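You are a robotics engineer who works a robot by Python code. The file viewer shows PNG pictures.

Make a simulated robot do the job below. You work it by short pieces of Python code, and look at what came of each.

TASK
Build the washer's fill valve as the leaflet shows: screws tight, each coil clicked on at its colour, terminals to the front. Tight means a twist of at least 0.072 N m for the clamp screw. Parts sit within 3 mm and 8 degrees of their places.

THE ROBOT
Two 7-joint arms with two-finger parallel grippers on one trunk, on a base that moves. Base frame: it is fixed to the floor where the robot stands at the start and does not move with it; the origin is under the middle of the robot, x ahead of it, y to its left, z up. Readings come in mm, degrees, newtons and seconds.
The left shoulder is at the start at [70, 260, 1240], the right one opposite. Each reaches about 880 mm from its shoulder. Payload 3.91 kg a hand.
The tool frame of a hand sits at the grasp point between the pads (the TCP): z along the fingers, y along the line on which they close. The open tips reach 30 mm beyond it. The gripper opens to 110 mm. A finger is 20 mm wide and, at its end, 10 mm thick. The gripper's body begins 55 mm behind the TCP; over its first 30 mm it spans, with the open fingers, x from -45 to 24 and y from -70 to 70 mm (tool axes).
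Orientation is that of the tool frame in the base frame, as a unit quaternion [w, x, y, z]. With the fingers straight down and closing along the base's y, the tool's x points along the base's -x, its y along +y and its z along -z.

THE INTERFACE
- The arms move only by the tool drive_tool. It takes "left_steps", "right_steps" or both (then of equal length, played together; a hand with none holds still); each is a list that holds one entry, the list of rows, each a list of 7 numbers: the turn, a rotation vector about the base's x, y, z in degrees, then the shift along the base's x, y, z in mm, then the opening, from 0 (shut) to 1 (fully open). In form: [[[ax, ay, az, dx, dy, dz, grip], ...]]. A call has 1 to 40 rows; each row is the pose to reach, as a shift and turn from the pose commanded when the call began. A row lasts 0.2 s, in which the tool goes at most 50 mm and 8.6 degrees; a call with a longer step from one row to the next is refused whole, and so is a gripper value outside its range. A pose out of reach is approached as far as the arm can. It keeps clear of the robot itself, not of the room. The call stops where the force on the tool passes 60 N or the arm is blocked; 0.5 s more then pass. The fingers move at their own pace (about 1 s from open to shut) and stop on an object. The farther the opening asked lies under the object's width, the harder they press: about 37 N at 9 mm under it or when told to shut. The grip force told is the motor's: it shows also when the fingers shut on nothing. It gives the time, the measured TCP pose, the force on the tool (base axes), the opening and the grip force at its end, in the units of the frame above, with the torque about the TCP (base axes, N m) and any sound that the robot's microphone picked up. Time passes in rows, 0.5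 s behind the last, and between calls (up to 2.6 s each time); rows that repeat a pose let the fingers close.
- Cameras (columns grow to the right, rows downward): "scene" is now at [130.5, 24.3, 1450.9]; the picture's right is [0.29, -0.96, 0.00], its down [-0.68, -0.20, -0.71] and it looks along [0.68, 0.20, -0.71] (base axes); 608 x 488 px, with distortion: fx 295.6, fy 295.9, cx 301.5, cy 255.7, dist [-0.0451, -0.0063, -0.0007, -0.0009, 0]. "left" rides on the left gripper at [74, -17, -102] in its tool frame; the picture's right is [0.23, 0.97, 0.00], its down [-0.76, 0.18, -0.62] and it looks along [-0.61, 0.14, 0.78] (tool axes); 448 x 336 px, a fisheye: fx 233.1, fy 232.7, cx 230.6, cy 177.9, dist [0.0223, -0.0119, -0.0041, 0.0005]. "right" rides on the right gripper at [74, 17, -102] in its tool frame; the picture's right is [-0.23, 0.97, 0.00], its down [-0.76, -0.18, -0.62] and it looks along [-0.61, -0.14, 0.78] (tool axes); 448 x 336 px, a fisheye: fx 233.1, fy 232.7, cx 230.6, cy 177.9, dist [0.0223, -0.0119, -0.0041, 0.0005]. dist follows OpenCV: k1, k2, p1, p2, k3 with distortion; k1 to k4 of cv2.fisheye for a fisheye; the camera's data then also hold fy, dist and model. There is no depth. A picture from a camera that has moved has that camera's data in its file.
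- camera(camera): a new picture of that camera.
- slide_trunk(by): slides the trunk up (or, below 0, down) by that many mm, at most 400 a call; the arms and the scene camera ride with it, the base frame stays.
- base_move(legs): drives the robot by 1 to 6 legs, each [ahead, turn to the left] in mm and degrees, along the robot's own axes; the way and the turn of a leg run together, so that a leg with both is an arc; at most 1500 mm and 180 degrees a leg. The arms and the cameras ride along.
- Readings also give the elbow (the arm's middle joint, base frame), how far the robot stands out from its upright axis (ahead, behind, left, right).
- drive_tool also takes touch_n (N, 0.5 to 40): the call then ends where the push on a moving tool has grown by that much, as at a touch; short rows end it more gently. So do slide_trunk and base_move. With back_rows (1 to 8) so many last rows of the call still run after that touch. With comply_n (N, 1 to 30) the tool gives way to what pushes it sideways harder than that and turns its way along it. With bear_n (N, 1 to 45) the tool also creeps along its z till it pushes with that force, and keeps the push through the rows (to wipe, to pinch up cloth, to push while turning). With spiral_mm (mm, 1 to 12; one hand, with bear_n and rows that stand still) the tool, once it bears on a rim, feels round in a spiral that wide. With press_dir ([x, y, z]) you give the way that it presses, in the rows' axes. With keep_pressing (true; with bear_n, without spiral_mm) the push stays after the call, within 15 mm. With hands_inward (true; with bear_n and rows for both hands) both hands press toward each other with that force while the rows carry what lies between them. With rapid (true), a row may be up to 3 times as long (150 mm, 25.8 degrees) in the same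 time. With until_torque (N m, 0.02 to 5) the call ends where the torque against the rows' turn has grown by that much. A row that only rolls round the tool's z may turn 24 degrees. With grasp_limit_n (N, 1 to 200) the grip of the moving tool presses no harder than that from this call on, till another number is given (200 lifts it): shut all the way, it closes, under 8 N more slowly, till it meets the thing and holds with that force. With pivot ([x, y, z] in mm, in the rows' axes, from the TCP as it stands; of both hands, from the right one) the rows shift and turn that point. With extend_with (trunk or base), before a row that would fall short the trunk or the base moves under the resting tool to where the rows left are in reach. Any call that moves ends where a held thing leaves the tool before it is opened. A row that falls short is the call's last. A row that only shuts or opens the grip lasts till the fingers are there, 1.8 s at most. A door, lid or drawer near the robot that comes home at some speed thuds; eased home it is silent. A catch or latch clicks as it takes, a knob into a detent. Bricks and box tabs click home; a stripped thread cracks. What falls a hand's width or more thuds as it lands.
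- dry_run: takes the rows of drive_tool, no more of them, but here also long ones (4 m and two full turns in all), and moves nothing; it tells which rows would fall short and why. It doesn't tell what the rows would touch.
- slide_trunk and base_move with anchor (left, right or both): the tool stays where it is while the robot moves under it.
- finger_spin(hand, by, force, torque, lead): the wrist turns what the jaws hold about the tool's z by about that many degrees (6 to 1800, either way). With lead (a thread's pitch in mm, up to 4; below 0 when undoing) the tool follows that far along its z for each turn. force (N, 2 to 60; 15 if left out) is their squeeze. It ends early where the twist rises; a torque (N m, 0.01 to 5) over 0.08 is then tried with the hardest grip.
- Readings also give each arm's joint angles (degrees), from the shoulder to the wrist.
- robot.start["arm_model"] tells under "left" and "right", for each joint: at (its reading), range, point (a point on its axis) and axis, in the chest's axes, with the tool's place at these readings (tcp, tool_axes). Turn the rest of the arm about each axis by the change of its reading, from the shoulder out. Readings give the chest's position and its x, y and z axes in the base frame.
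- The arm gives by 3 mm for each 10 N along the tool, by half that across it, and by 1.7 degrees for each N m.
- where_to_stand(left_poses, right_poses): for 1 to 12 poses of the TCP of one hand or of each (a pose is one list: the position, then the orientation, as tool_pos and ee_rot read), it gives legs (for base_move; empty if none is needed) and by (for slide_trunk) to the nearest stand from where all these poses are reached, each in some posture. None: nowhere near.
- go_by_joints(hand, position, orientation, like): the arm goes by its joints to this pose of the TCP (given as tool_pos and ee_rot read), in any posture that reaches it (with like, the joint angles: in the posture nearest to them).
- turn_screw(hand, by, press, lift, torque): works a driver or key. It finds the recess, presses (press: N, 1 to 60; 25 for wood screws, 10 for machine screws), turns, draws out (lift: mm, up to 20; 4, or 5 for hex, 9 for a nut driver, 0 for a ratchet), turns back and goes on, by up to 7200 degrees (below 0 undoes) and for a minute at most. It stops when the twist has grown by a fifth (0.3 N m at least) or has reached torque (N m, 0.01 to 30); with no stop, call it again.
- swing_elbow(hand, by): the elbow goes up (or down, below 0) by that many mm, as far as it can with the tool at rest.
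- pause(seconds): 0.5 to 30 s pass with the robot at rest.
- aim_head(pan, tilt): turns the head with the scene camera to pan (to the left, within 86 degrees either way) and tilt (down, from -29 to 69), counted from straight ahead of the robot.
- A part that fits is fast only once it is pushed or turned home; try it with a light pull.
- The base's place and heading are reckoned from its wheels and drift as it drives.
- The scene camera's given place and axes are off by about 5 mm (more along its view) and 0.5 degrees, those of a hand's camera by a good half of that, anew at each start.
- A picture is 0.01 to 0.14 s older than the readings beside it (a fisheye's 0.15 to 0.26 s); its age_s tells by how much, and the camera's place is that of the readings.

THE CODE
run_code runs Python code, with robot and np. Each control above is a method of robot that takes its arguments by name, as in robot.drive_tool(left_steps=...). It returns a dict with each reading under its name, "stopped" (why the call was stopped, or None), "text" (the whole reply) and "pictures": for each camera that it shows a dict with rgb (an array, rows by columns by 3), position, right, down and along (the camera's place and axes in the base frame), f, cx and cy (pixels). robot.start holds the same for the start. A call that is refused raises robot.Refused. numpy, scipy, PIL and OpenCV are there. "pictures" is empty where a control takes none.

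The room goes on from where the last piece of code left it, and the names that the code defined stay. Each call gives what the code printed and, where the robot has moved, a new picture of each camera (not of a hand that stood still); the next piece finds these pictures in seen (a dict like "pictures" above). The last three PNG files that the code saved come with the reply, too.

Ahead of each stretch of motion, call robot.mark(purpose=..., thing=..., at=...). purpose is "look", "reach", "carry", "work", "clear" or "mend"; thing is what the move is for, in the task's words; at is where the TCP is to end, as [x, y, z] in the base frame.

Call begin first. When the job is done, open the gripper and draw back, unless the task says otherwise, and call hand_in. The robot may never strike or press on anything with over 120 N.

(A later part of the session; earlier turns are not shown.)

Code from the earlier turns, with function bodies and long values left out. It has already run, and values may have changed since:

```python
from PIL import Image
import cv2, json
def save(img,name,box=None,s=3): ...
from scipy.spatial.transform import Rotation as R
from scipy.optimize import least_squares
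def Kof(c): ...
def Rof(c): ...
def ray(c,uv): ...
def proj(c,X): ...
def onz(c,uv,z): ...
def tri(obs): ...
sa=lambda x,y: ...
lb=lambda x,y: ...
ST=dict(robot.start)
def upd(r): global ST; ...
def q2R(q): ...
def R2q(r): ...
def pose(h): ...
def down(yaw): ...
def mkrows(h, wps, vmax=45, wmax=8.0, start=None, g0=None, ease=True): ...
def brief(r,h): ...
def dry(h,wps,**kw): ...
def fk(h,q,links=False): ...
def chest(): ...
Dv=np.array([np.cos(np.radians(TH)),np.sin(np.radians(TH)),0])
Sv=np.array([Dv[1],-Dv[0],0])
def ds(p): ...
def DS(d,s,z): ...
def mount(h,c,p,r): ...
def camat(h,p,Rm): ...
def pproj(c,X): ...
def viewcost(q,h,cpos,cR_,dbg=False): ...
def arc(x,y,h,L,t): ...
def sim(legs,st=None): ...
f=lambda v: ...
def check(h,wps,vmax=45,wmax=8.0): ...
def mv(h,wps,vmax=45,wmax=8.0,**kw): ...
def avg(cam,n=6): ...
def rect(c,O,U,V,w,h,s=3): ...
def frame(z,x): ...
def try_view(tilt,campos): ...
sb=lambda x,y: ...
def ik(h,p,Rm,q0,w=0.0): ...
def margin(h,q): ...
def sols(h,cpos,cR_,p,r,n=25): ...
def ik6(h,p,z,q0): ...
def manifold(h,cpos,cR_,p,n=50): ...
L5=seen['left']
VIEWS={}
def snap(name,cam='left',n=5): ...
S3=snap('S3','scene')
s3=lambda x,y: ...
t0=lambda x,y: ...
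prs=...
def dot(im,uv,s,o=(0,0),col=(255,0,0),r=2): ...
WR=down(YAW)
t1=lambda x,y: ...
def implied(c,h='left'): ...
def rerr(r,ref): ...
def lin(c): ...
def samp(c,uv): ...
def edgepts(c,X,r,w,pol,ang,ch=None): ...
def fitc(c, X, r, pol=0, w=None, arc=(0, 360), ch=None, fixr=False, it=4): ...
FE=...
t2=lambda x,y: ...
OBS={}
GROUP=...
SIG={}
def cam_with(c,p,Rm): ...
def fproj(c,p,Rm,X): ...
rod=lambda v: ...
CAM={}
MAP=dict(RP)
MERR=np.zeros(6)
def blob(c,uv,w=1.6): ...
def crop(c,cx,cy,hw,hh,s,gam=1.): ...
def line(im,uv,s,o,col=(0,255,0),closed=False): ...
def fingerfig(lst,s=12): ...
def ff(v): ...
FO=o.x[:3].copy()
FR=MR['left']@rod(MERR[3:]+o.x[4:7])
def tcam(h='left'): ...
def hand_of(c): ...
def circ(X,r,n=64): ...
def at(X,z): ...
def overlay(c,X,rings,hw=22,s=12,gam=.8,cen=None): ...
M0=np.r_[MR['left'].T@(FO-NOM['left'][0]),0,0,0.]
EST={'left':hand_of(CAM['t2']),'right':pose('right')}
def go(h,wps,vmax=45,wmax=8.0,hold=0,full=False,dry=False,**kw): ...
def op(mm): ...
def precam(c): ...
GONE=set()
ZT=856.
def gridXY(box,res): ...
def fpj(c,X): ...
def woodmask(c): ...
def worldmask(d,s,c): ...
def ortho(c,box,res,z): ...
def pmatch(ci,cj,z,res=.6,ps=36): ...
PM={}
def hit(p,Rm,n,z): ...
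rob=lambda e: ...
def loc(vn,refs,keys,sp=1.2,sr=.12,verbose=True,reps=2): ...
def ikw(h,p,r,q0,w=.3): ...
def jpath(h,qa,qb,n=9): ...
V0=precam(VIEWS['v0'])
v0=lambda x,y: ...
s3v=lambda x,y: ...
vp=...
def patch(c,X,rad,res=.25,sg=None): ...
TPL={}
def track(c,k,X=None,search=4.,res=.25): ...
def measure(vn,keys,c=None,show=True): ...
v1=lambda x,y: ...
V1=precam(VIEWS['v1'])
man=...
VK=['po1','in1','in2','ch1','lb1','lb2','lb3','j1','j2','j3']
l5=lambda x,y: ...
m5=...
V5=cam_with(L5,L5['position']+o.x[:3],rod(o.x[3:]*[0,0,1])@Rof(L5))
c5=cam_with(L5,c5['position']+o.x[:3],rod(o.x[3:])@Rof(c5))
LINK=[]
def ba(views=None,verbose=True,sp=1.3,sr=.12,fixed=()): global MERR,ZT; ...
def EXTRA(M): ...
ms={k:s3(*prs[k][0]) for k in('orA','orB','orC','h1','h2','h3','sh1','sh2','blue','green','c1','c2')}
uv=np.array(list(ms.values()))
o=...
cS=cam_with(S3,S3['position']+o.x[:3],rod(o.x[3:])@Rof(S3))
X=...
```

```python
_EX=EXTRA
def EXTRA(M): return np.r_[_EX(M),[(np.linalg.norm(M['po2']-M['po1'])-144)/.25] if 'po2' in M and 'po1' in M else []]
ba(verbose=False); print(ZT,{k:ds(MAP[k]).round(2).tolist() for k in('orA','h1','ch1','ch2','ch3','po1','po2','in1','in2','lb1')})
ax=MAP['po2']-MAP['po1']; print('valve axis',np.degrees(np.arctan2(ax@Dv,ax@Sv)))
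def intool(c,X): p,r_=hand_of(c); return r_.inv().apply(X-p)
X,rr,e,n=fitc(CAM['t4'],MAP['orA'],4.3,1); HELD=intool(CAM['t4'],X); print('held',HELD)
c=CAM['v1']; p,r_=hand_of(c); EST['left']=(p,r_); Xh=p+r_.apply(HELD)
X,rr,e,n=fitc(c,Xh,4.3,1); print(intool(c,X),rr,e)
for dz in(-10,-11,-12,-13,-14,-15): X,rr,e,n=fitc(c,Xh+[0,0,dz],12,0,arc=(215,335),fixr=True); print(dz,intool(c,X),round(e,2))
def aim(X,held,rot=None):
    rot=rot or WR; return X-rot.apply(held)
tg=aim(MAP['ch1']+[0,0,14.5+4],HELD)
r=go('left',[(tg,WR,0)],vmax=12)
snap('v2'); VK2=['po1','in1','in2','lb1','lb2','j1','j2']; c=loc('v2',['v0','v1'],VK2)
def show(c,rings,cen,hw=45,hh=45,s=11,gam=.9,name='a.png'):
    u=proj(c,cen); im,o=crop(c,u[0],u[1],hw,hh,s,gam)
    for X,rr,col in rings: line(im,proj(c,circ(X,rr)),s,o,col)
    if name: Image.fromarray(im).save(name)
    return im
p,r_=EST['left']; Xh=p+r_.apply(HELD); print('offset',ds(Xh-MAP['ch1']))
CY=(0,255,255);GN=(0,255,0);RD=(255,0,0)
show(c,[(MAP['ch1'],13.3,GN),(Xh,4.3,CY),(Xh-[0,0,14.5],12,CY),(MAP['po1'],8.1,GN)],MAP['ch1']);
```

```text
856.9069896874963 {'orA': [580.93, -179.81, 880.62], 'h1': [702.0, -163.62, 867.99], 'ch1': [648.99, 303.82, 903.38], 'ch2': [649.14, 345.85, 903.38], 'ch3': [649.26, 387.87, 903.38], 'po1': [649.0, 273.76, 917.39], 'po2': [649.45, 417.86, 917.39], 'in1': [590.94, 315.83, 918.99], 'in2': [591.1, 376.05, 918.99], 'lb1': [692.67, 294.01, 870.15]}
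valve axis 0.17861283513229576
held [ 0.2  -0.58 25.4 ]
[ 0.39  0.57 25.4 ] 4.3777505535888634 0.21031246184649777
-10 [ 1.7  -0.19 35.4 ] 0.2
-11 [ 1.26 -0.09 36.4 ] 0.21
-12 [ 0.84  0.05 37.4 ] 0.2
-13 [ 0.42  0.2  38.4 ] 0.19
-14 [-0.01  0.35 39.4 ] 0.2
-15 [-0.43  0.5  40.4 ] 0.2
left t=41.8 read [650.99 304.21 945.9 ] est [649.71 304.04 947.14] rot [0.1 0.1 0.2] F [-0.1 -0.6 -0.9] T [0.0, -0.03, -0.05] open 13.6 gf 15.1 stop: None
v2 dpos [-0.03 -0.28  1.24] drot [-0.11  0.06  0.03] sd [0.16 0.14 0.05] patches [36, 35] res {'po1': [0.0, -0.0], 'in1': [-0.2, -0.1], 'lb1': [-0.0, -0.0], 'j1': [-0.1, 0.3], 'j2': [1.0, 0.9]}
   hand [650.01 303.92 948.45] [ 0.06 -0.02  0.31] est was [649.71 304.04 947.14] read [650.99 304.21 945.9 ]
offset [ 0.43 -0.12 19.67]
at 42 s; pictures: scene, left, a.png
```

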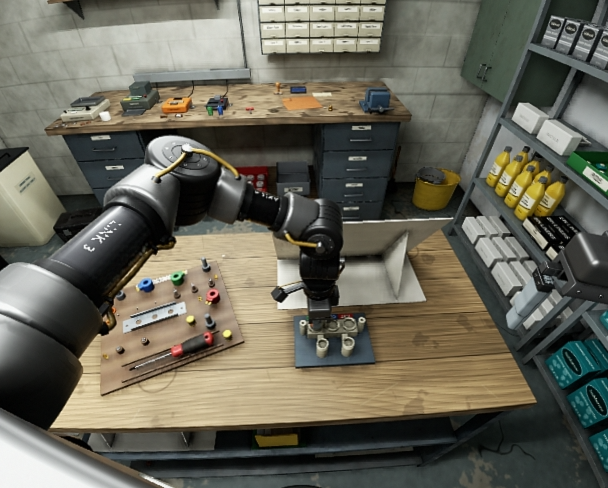

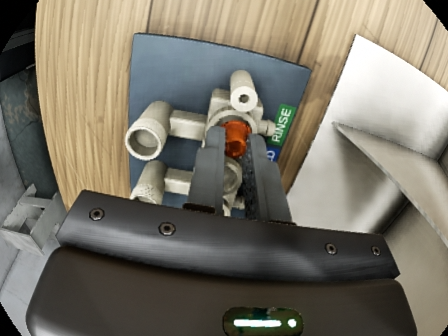

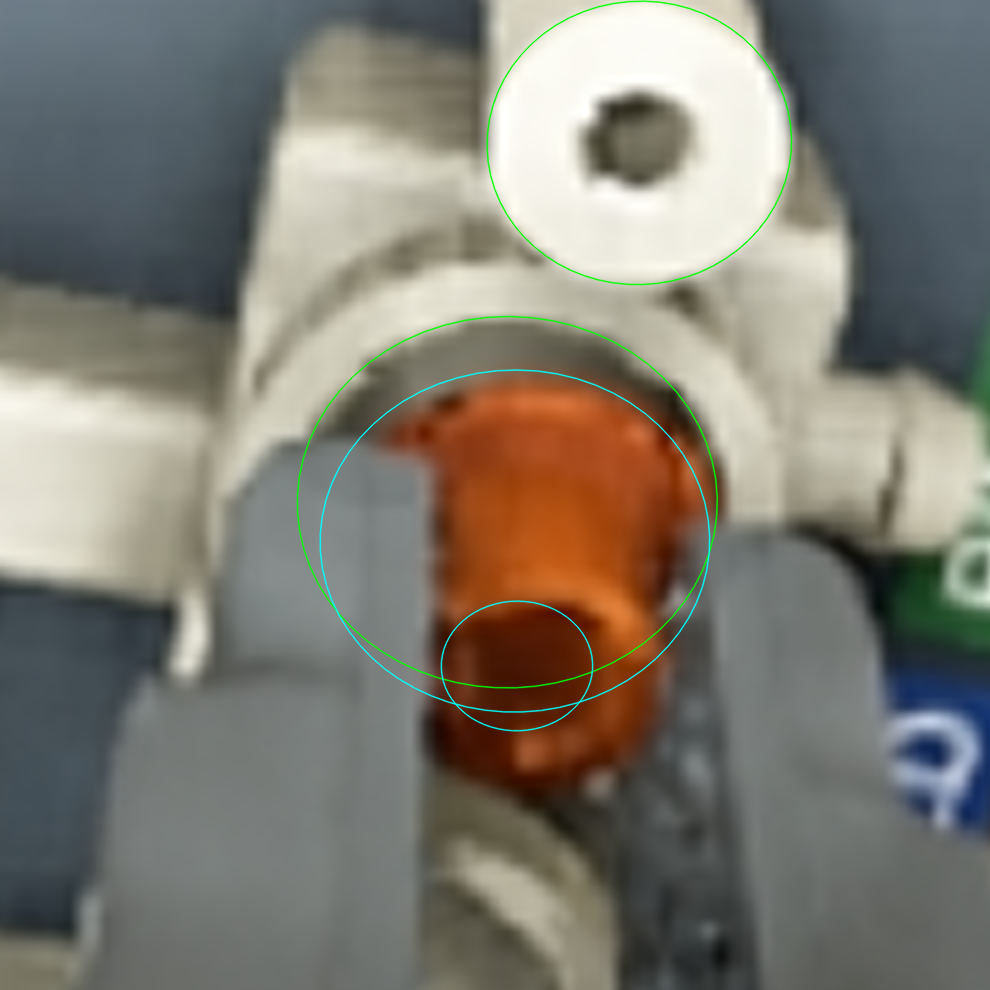

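```python
HELD=np.array([0.39,0.6,25.4])
r=go('left',[(aim(MAP['ch1']+[0,0,14.5+2],HELD),WR,0),(aim(MAP['ch1']+[0,0,14.5-9],HELD),WR,0)],vmax=1.5,touch_n=3)
snap('v3'); VK2=['po1','in1','lb1','lb2','j1']; c=loc('v3',['v1','v2'],VK2)
p,r_=EST['left']; Xh=p+r_.apply(HELD); print('offset',ds(Xh-MAP['ch1']))
show(c,[(MAP['ch1'],13.3,GN),(Xh,4.3,CY),(Xh-[0,0,13],12,CY),(MAP['po1'],8.1,GN)],MAP['ch1']);
```

```text
left t=43.3 read [647.59 304.26 942.7 ] est [647.59 304.26 942.7 ] rot [ 0.2  0.  -0.2] F [ 0.5 -0.3 -0.3] T [0.0, 0.0, 0.02] open 13.6 gf 14.7 stop: stopped in row 5 (left hand): the force on the tool changed by as much as was asked; the commanded pose now lies on the row's line, as far along as the tool got
    stopped in row 5 (left hand): the force on the tool changed by as much as was asked; the commanded pose now lies on the row's line, as far along as the tool got
v3 dpos [-1.34  0.91 -0.73] drot [-0.02  0.17  0.03] sd [0.13 0.12 0.04] patches [34, 36] res {'po1': [-0.0, -0.0], 'in1': [-0.2, -0.0], 'lb1': [-0.1, -0.1], 'j1': [-0.1, 0.5]}
   hand [647.63 304.44 942.88] [ 0.08  0.04 -0.17] est was [647.59 304.26 942.7 ] read [647.59 304.26 942.7 ]
offset [-0.75  0.2  14.1 ]
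at 43 s; pictures: scene, left, a.png
```

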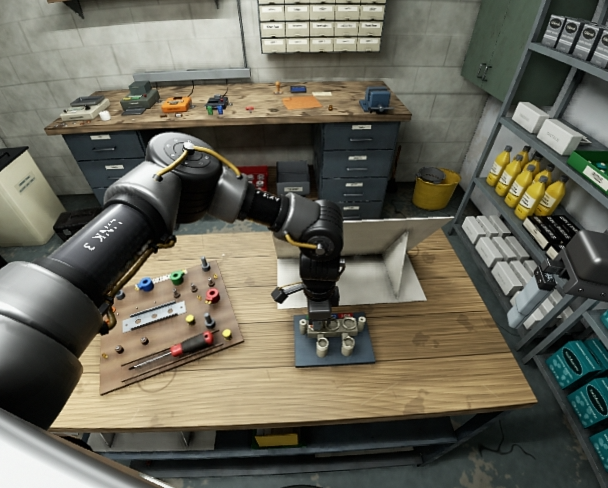

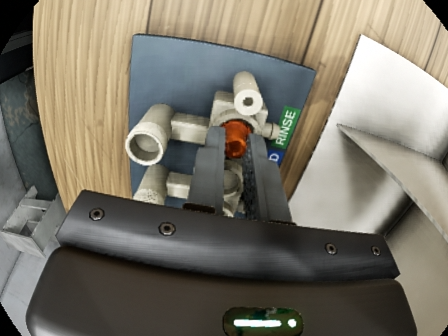

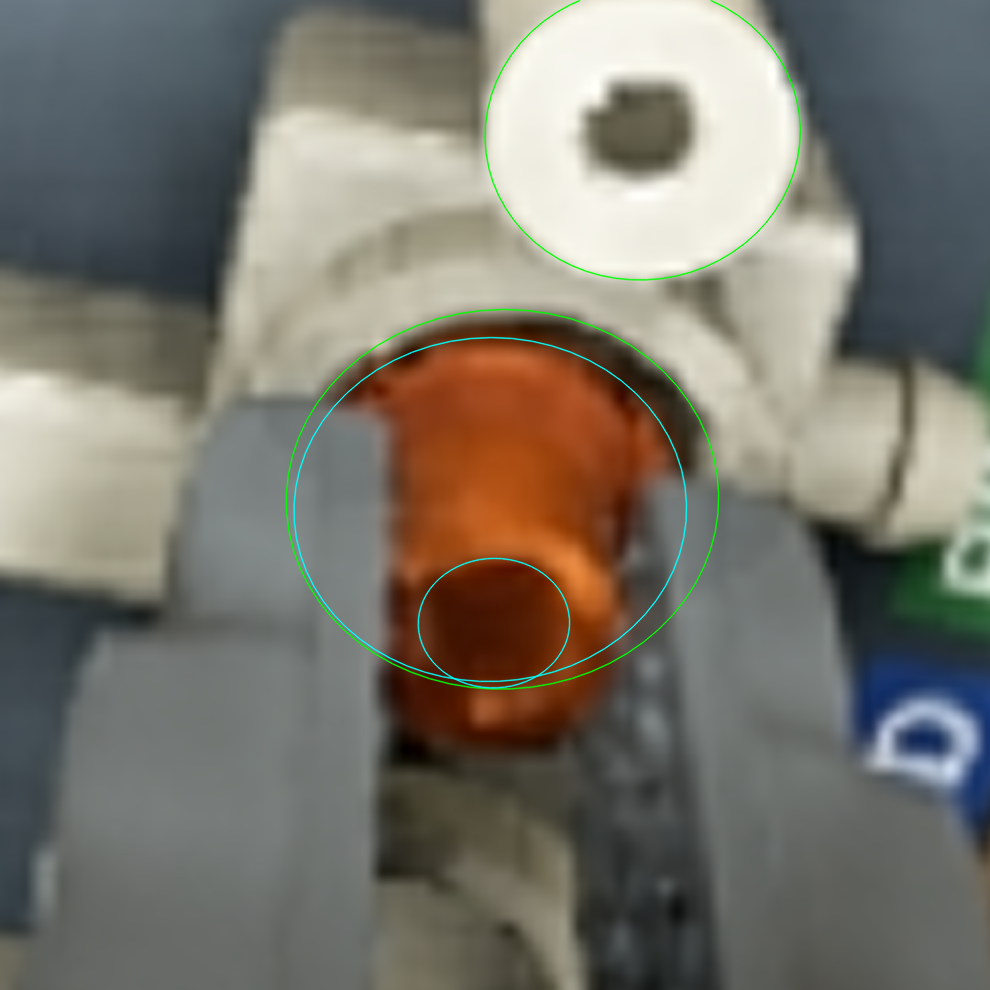

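```python
def put(X,held,z0,z1,v=1.2,touch=3,rot=None,g=0,h='left',**kw):
    return go(h,[(aim(X+[0,0,z0],held,rot),rot or WR,g),(aim(X+[0,0,z1],held,rot),rot or WR,g)],vmax=v,touch_n=touch,**kw)
r=put(MAP['ch1'],HELD,14.6,5)
snap('v4'); c=loc('v4',['v1','v2'],VK2)
p,r_=EST['left']; Xh=p+r_.apply(HELD); print('offset',ds(Xh-MAP['ch1']))
show(c,[(MAP['ch1'],13.3,GN),(Xh,4.3,CY),(Xh-[0,0,13],12,CY),(MAP['po1'],8.1,GN)],MAP['ch1']);
```

```text
left t=45.3 read [648.8  302.72 937.6 ] est [648.8  302.72 937.6 ] rot [ 0.1 -0.1 -0.2] F [-0.3 -0.3  1.2] T [-0.03, 0.03, -0.05] open 13.6 gf 14.8 stop: stopped in row 7 (left hand): the force on the tool changed by as much as was asked; the commanded pose now lies on the row's line, as far along as the tool got
    stopped in row 7 (left hand): the force on the tool changed by as much as was asked; the commanded pose now lies on the row's line, as far along as the tool got
v4 dpos [-0.67  0.17 -1.07] drot [-0.05  0.05  0.02] sd [0.14 0.12 0.05] patches [33, 34] res {'po1': [0.0, -0.1], 'in1': [-0.2, 0.0], 'lb1': [-0.1, -0.1], 'j1': [0.0, 0.4]}
   hand [649.22 303.75 938.46] [ 0.05 -0.01 -0.16] est was [648.8  302.72 937.6 ] read [648.8  302.72 937.6 ]
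offset [ 0.82 -0.48  9.68]
at 45 s; pictures: scene, left, a.png
```

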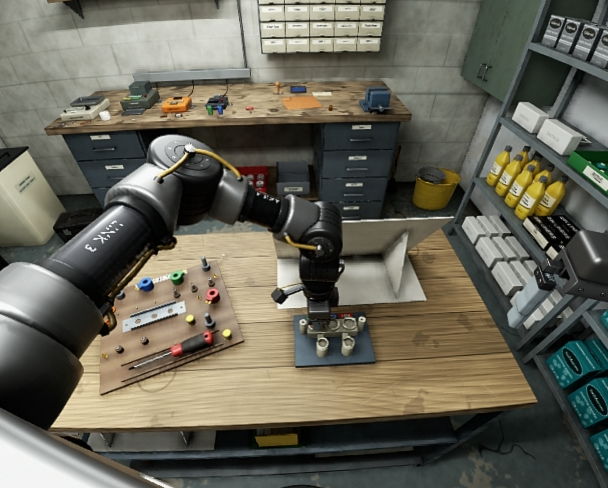

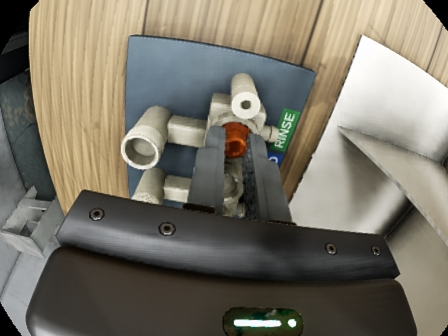

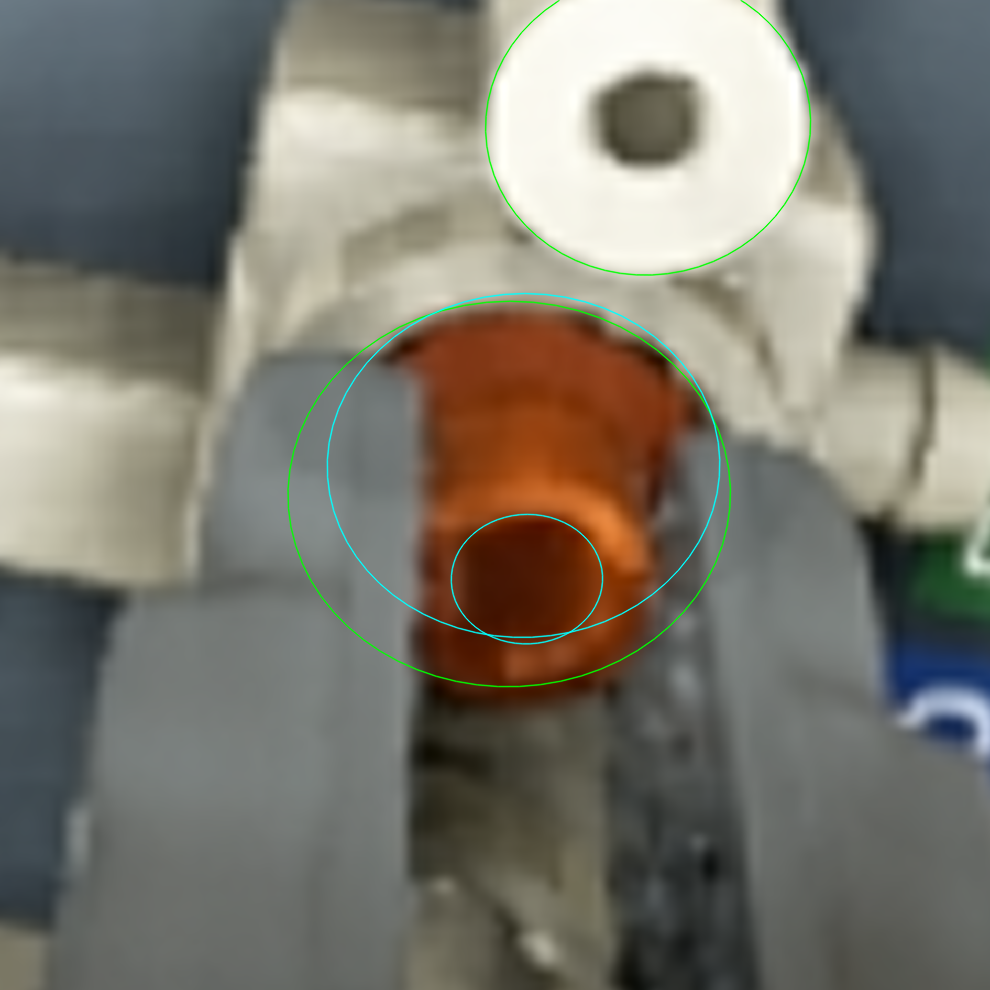

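```python
p,r_=EST['left']
robot.mark(purpose='clear',thing='diaphragm',at=list(at(p,1000)))
r=go('left',[(p,r_,op(24)),(p+[0,0,25],WR,op(28)),(at(p,1000),WR,op(62))],vmax=25)
snap('v5'); c=loc('v5',['v0','v1'],VK2+['in2','j3','lb3'])
im,o=crop(c,240,130,100,90,7,1); Image.fromarray(im).save('a.png'); print(o)
```

```text
left t=47.2 read [ 648.13  301.77 1000.  ] est [ 648.78  302.96 1000.  ] rot [-0.   0.2 -0.1] F [-0.4  0.5 -0.3] T [0.0, 0.02, -0.01] open 62.1 gf 0.0 stop: None
v5 dpos [-0.49 -0.04 -2.87] drot [-0.05  0.07  0.05] sd [0.16 0.16 0.05] patches [53, 43] res {'po1': [0.1, 0.0], 'in1': [-0.2, 0.0], 'lb1': [-0.1, 0.0], 'lb2': [0.0, -0.0], 'j1': [-0.0, 0.1], 'lb3': [0.1, -0.2]}
   hand [648.4  303.17 998.6 ] [-0.28  0.06  0.11] est was [ 648.78  302.96 1000.  ] read [ 648.13  301.77 1000.  ]
(140, 40)
at 47 s; pictures: scene, left, a.png
```

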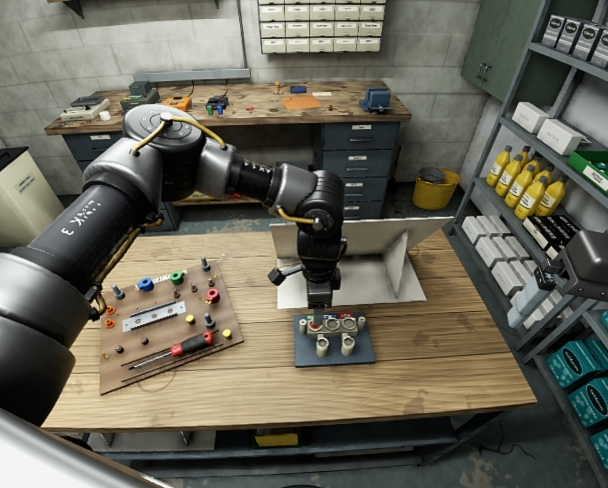

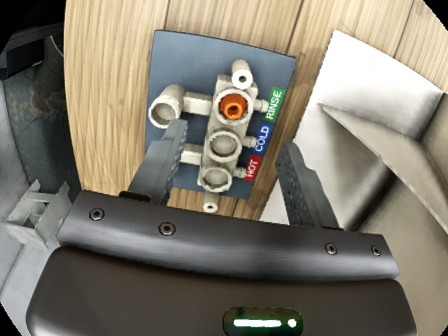

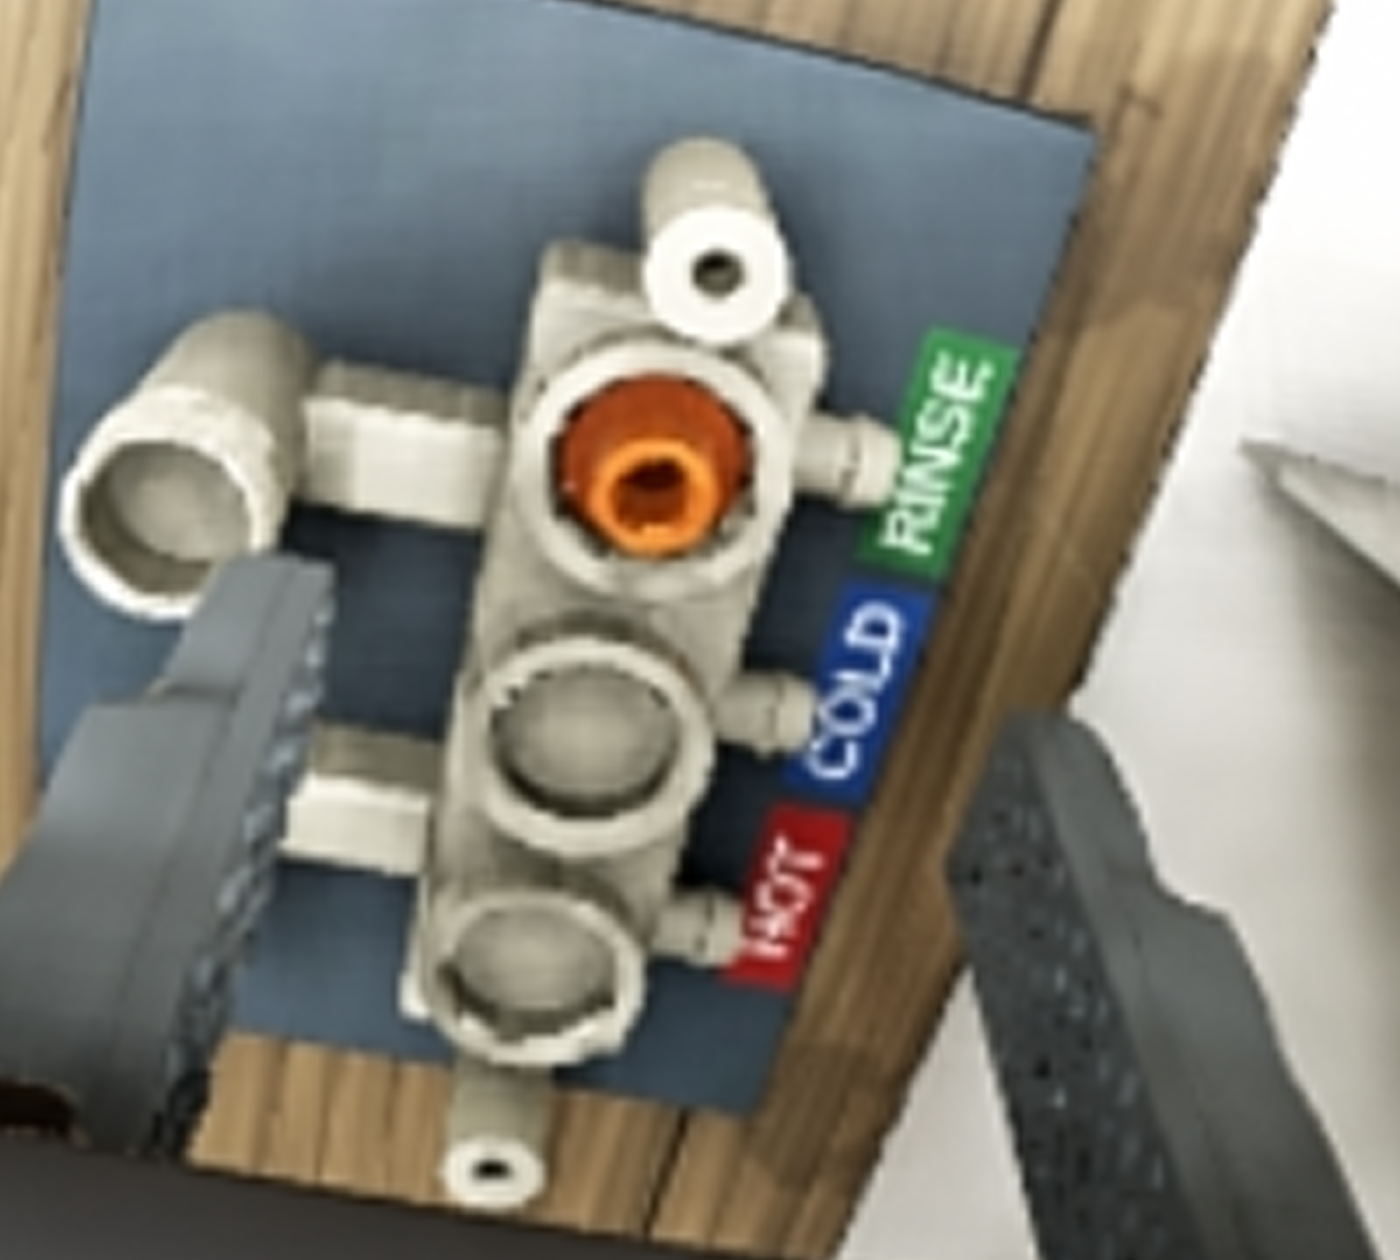

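```python
v5=lambda x,y:(140+x/7-.5,40+y/7-.5); c=CAM['v5']
for k,a,r_ in[('lb4',(797,865),5.5),('lb5',(850,700),5.5),('j4',(755,1113),5)]:
    TPL[k]=('v5',v5(*a),r_); MAP[k]=onz(c,v5(*a),MAP['lb1'][2]); GROUP[k]='jig'
SIG['j4']=.35; SIG['j2']=.6
FE['po2']=(8.1,-1); measure('v5',['ch2','ch3','po2','lb4','lb5','j4','j2'],c); measure('L5',['lb4','lb5','j4'],CAM['L5'])
X,rr,e,n=fitc(c,MAP['ch1']+[0,0,9.5],4.3,1); print('dia1',ds(X-MAP['ch1']),rr,e)
for k,arc_ in[('ch1',(0,360)),('ch2',(0,360)),('ch3',(0,360))]:
    for z in(0,1): X,rr,e,n=fitc(c,MAP[k]+[0,0,z],17.6,-1,arc=arc_); print(k,'outer',z,ds(X-MAP[k]),round(rr,2),round(e,2),n)
X=MAP['orC']; tg=aim(X+[0,0,30],np.array([0,.6,25.4]))
robot.mark(purpose='reach',thing='diaphragm',at=list(X+[0,0,25]))
r=go('left',[(at(tg,1000)+Sv*40,WR,op(30)),(tg,WR,op(28))],dry=True); print(ST['left_joint angles'])
snap('t5'); TK=['orB','orC','h1','h2','h3','sh1','blue','green','pg1','pg2','pg3']; c=loc('t5',['t1','t2'],TK)
im,o=crop(c,250,135,130,90,6,1); Image.fromarray(im).save('a.png'); print(o)
```

```text
ch2 [0.1, -0.3] 13.1 0.3 60 
   ch3 [0.2, -0.1] 13.14 0.41 55 
   po2 [0.0, 0.4] 8.21 0.29 60 
   j2 [0.4, -0.6] 0.891
   lb4 [0.0, -0.0] 0.933
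   lb5 BAD 0.69
   j4 BAD 0.82
dia1 [-0.63 -0.29  9.5 ] 4.701606963059163 0.3625754318121524
ch1 outer 0 [0.16 0.7  0.  ] 17.69 0.3 55
ch1 outer 1 [0.06 0.31 1.  ] 17.6 0.3 55
ch2 outer 0 [0.21 1.   0.  ] 17.74 0.34 54
ch2 outer 1 [0.08 0.41 1.  ] 17.67 0.36 55
ch3 outer 0 [0.36 1.45 0.  ] 17.77 0.35 49
ch3 outer 1 [0.26 0.63 1.  ] 17.68 0.35 49
left t=50.7 read [ 694.82 -237.22  936.2 ] est [ 695.15 -237.28  936.09] rot [ 0.2  0.  -0.2] F [0.  0.7 0.4] T [-0.01, 0.01, -0.01] open 29.3 gf 0.0 stop: None
[94.4, 76.3, -126.8, 84.4, -57.6, 3.9, 27.7]
t5 dpos [ 0.67 -0.42 -0.01] drot [-0.01  0.02  0.02] sd [0.08 0.09 0.04] patches [60, 28] res {'orC': [0.5, 0.1], 'h1': [0.1, -0.0], 'sh1': [0.1, 0.1], 'blue': [0.1, -0.2], 'pg1': [-4.5, 3.7], 'pg2': [-0.9, 0.9], 'pg3': [1.5, -3.1]}
   hand [ 696.08 -237.89  937.76] [ 0.01 -0.04 -0.13] est was [ 695.15 -237.28  936.09] read [ 694.82 -237.22  936.2 ]
(120, 45)
at 51 s; pictures: scene, left, a.png
```

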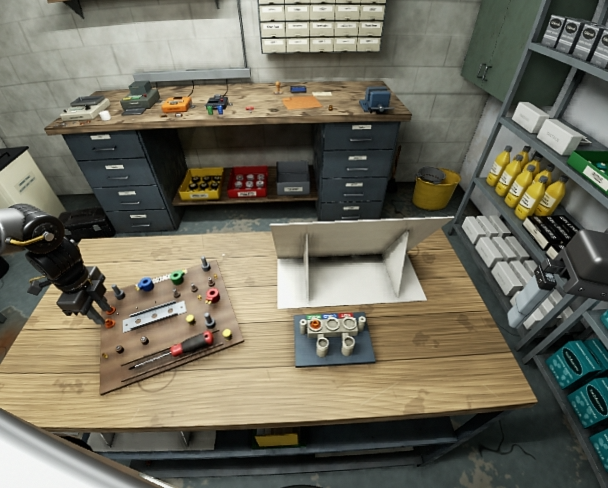

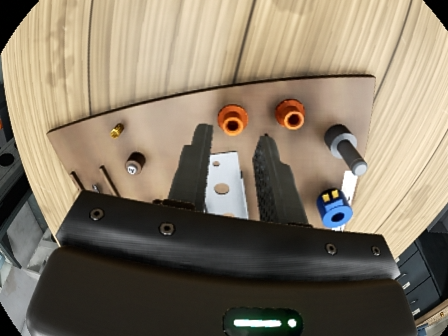

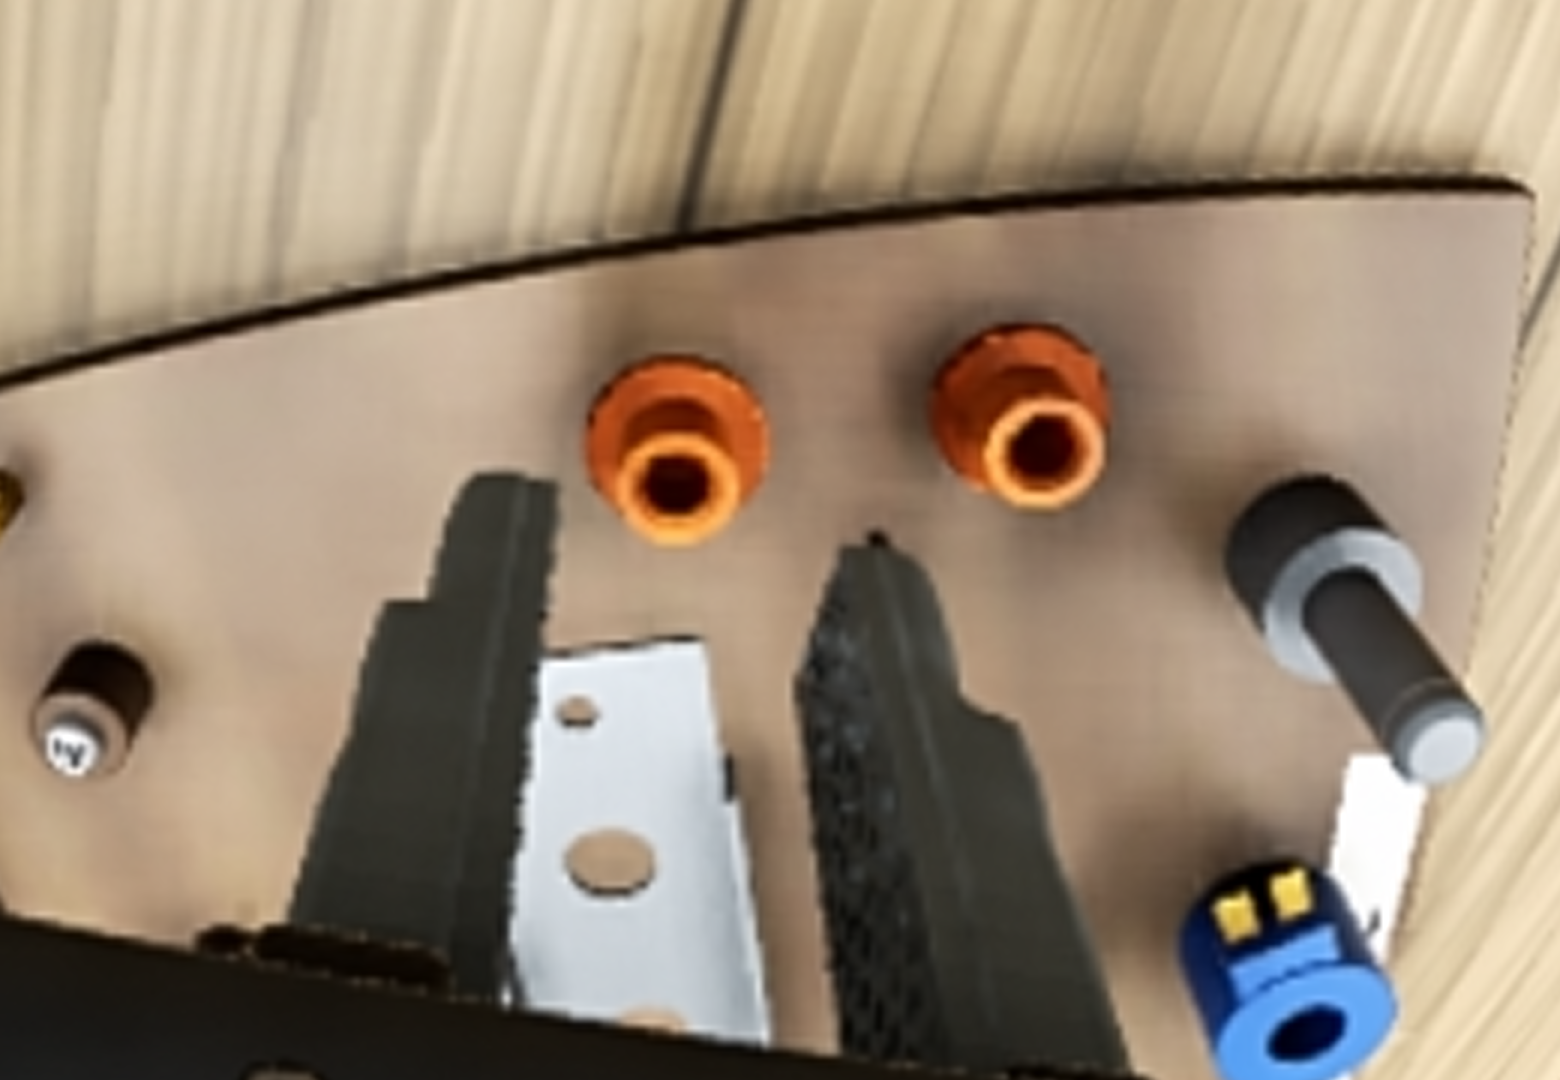

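```python
def handmask(w,extra=()):
    m=np.zeros((336,448),np.uint8); tc=tcam()
    for sg in(-1,1):
        for z0,z1,t,hx in[(8,31,11,11),(-45,11,19,12)]:
            pts=[[x,sg*(w/2+y),z] for x in(-hx,hx) for y in(-.5,t) for z in np.linspace(z0,z1,4)]
            cv2.fillConvexPoly(m,cv2.convexHull(proj(tc,pts).round().astype(np.int32)),1)
    for pts in extra: cv2.fillConvexPoly(m,cv2.convexHull(proj(tc,pts).round().astype(np.int32)),1)
    cv2.fillPoly(m,[np.array([[0,260],[45,215],[70,180],[230,212],[390,220],[448,300],[448,336],[0,336]],np.int32)],1)
    return m>0
_measure=measure
def measure(vn,keys,c=None,show=True):
    c=c or precam(VIEWS[vn]); V=VIEWS[vn]; ok=[]
    hm=handmask(V['open'],V.get('extra',())) if 'open' in V else np.zeros((336,448),bool)
    for k in keys:
        if k in GONE: continue
        rad=TPL[k][2]+1 if k in TPL else (FE[k][0]+1.5 if k in FE else 3)
        u=proj(c,circ(MAP[k],rad,16)).round().astype(int)
        if u.min()<3 or u[:,0].max()>444 or u[:,1].max()>332 or hm[u[:,1],u[:,0]].any() or np.hypot(u[:,0]-230,u[:,1]-178).max()>245: OBS.pop((vn,k),None)
        else: ok.append(k)
    _measure(vn,ok,c,show)
c=loc('t5',['t1','t2'],TK)
X,rr,e,n=fitc(c,MAP['orC'],4.3,1); print(ds(X),rr,e)
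Xo,rr,e,n=fitc(c,MAP['orC']+[0,0,1.2],7.5,-1,ch=[.5,.5,0]); print('outer',ds(Xo),rr,e,n)
Xo,rr,e,n=fitc(c,MAP['orB']+[0,0,1.2],7.5,-1,ch=[.5,.5,0]); print('outerB',ds(Xo),rr,e,n,ds(MAP['orB']))
def pick(X,held,w,name,rot=None,lim=15,pre=12,v=15):
    rot=rot or WR; tg=aim(X,held,rot)
    return go('left',[(tg+[0,0,pre],rot,op(w)),(tg,rot,op(w)),(tg,rot,op(w)),(tg,rot,0)],vmax=v,grasp_limit_n=lim)
r=pick(X,np.array([0,.6,24.8]),26,'diaphragm')
snap('t6'); GONE.add('orC'); c=loc('t6',['t5','t2'],TK)
X=MAP['orC']; X,rr,e,n=fitc(c,onz(c,proj(tcam(),[0,.6,25]),X[2]),4.3,1); HELD=intool(c,X); print('held',HELD,rr,e,ds(X))
show(c,[(X,4.3,CY),(X-[0,0,13],12,CY)],X);
```

```text
t5 dpos [ 0.66 -0.46 -0.02] drot [-0.01  0.02  0.02] sd [0.08 0.11 0.04] patches [60, 28] res {'orC': [0.5, 0.1], 'h1': [0.1, -0.0], 'sh1': [0.1, 0.1]}
   hand [ 696.07 -237.92  937.76] [ 0.   -0.04 -0.14] est was [ 696.08 -237.89  937.76] read [ 694.82 -237.22  936.2 ]
[ 695.62 -237.33  880.62] 4.3758324955590115 0.22756299347572068
outer [ 695.9  -237.25  881.82] 7.571625260720883 0.14779106969250672 60
outerB [ 738.84 -253.19  881.82] 7.55490707051806 0.1276446482268817 60 [ 738.94 -253.31  880.62]
left t=52.9 read [ 694.7 -237.7  903.8] est [ 694.99 -237.37  905.26] rot [0.  0.  0.2] F [-1.3 -0.6 -0.2] T [-0.02, 0.03, -0.02] open 14.2 gf 13.7 stop: None
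t6 dpos [-0.97 -1.47  0.96] drot [0.03 0.   0.11] sd [0.06 0.1  0.03] patches [60, 24] res {'orB': [0.2, 0.1]}
   hand [ 694.94 -237.94  905.35] [-0.   -0.02  0.36] est was [ 694.99 -237.37  905.26] read [ 694.7 -237.7  903.8]
held [-1.69 -0.28 24.73] 4.996223910841282 0.2425237485082589 [ 694.66 -236.25  880.62]
at 53 s; pictures: scene, left, a.png
```

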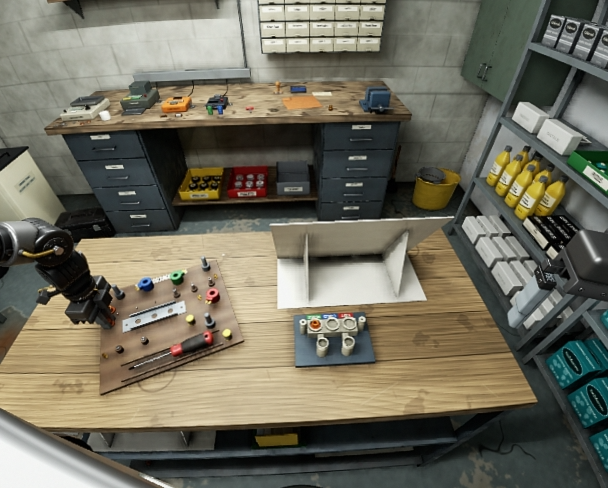

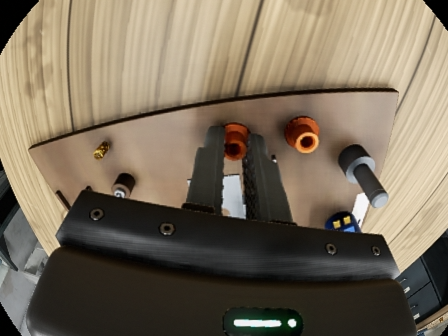

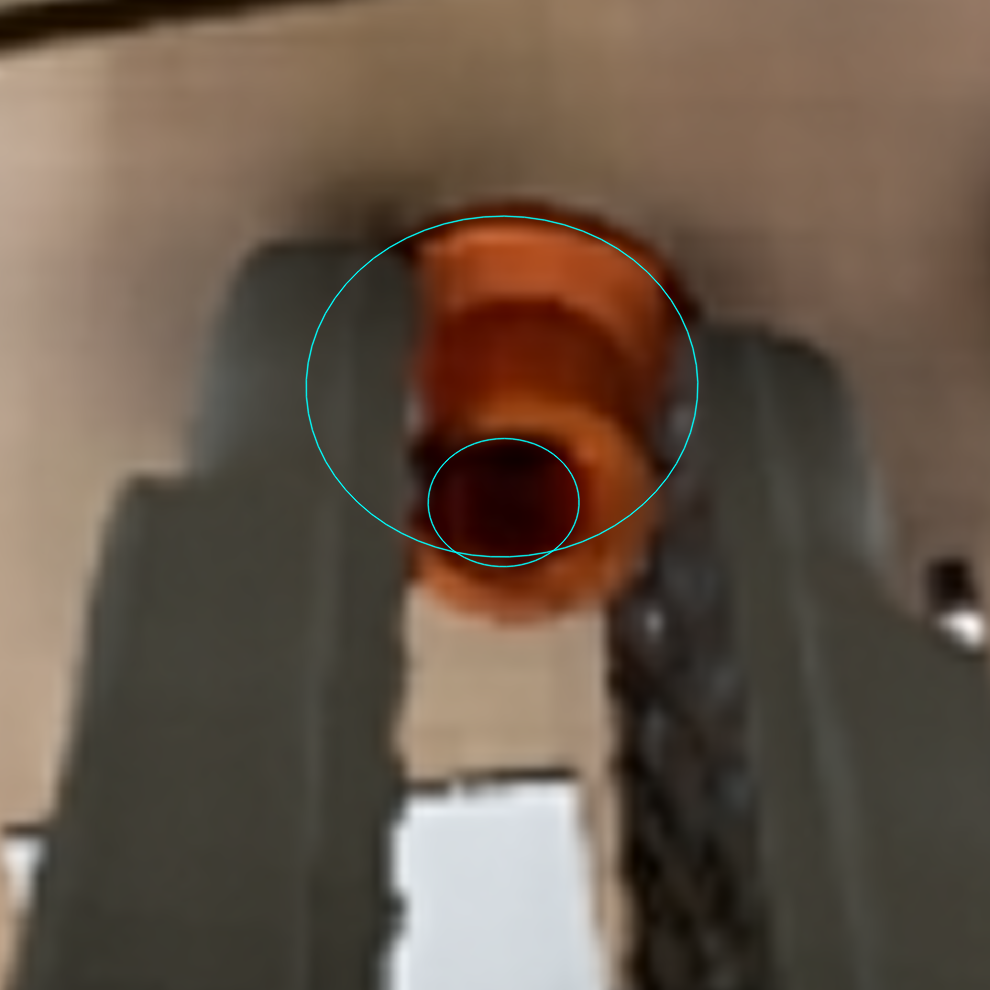

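```python
X,rr,e,n=fitc(c,DS(695.9,-237.25,881.8),7.5,0,arc=(25,150),fixr=True,w=1.0,it=3); print('boss',intool(c,X),e,n)
X2,rr,e,n=fitc(c,DS(695.9,-237.25,867),12,0,arc=(225,330),fixr=True,w=1.0,it=3); print('disc',intool(c,X2),e,n,'before grip',intool(c,DS(695.9,-237.25,881.8)))
HELD=np.array([-0.7,0.7,24.73])
def carry(tg,zs=1000,rot=None,g=0,via=None,**kw):
    p=EST['left'][0]; rot=rot or WR; r0=EST['left'][1]; u=(tg-p)*[1,1,0]; u/=np.linalg.norm(u)
    wps=[(at(p,min(zs,p[2]+45)),r0,None),(at(p,zs)+u*40,R.from_rotvec((rot*r0.inv()).as_rotvec()*.1)*r0,None)]+(via or [])+[(at(tg,zs)-u*25,rot,g),(at(tg,(max(zs-25,tg[2])+tg[2])/2),rot,g),(tg,rot,g)]
    return go('left',wps,dry=True,**kw)
robot.mark(purpose='carry',thing='diaphragm',at=list(aim(MAP['ch3']+[0,0,9.7],HELD)))
r=carry(aim(MAP['ch3']+[0,0,24],HELD)); print(ST['left_joint angles'])
VK=['po1','po2','in1','in2','lb1','lb2','lb3','lb4','lb5','j1','j3','j4','ch2']
snap('v6'); VIEWS['v6']['extra']=[np.r_[circ([0,0,40],13,12)@np.eye(3),circ([0,0,22],9,12)]]; c=loc('v6',['v0','v5'],VK)
p,r_=EST['left']; Xh=p+r_.apply(HELD); print('offset',ds(Xh-MAP['ch3']))
show(c,[(MAP['ch3'],13.3,GN),(Xh+[0,0,1.2],7.5,CY),(Xh-[0,0,13],12,CY),(MAP['ch2'],13.3,GN)],MAP['ch3'],hw=70,hh=60,s=9);
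```

```text
boss [-1.42  0.92 23.55] 0.19629796493371937 60
disc [-0.75  0.47 38.35] 0.09929285440389436 60 before grip [-0.7   0.96 23.55]
left t=57.0 read [648.59 388.22 950.6 ] est [648.57 387.59 951.5 ] rot [ 0.2  0.  -0.2] F [-0.5 -0.8 -0.1] T [-0.01, 0.0, -0.03] open 14.2 gf 13.6 stop: None
[87.3, -1.4, -113.6, 72.0, -66.9, 4.5, 93.6]
v6 dpos [-0.2   1.68 -1.71] drot [ 0.01 -0.12 -0.  ] sd [0.22 0.16 0.11] patches [32, 23] res {'in2': [-0.3, -0.3], 'lb1': [-0.1, 0.2], 'lb2': [-0.4, 0.2], 'lb3': [0.1, -0.2], 'lb4': [0.1, 0.0], 'j3': [-0.2, -0.3], 'ch2': [0.5, 0.0]}
   hand [647.92 390.89 951.64] [ 0.15 -0.16 -0.13] est was [648.57 387.59 951.5 ] read [648.59 388.22 950.6 ]
offset [-0.71  3.65 23.53]
at 57 s; pictures: scene, left, a.png
```

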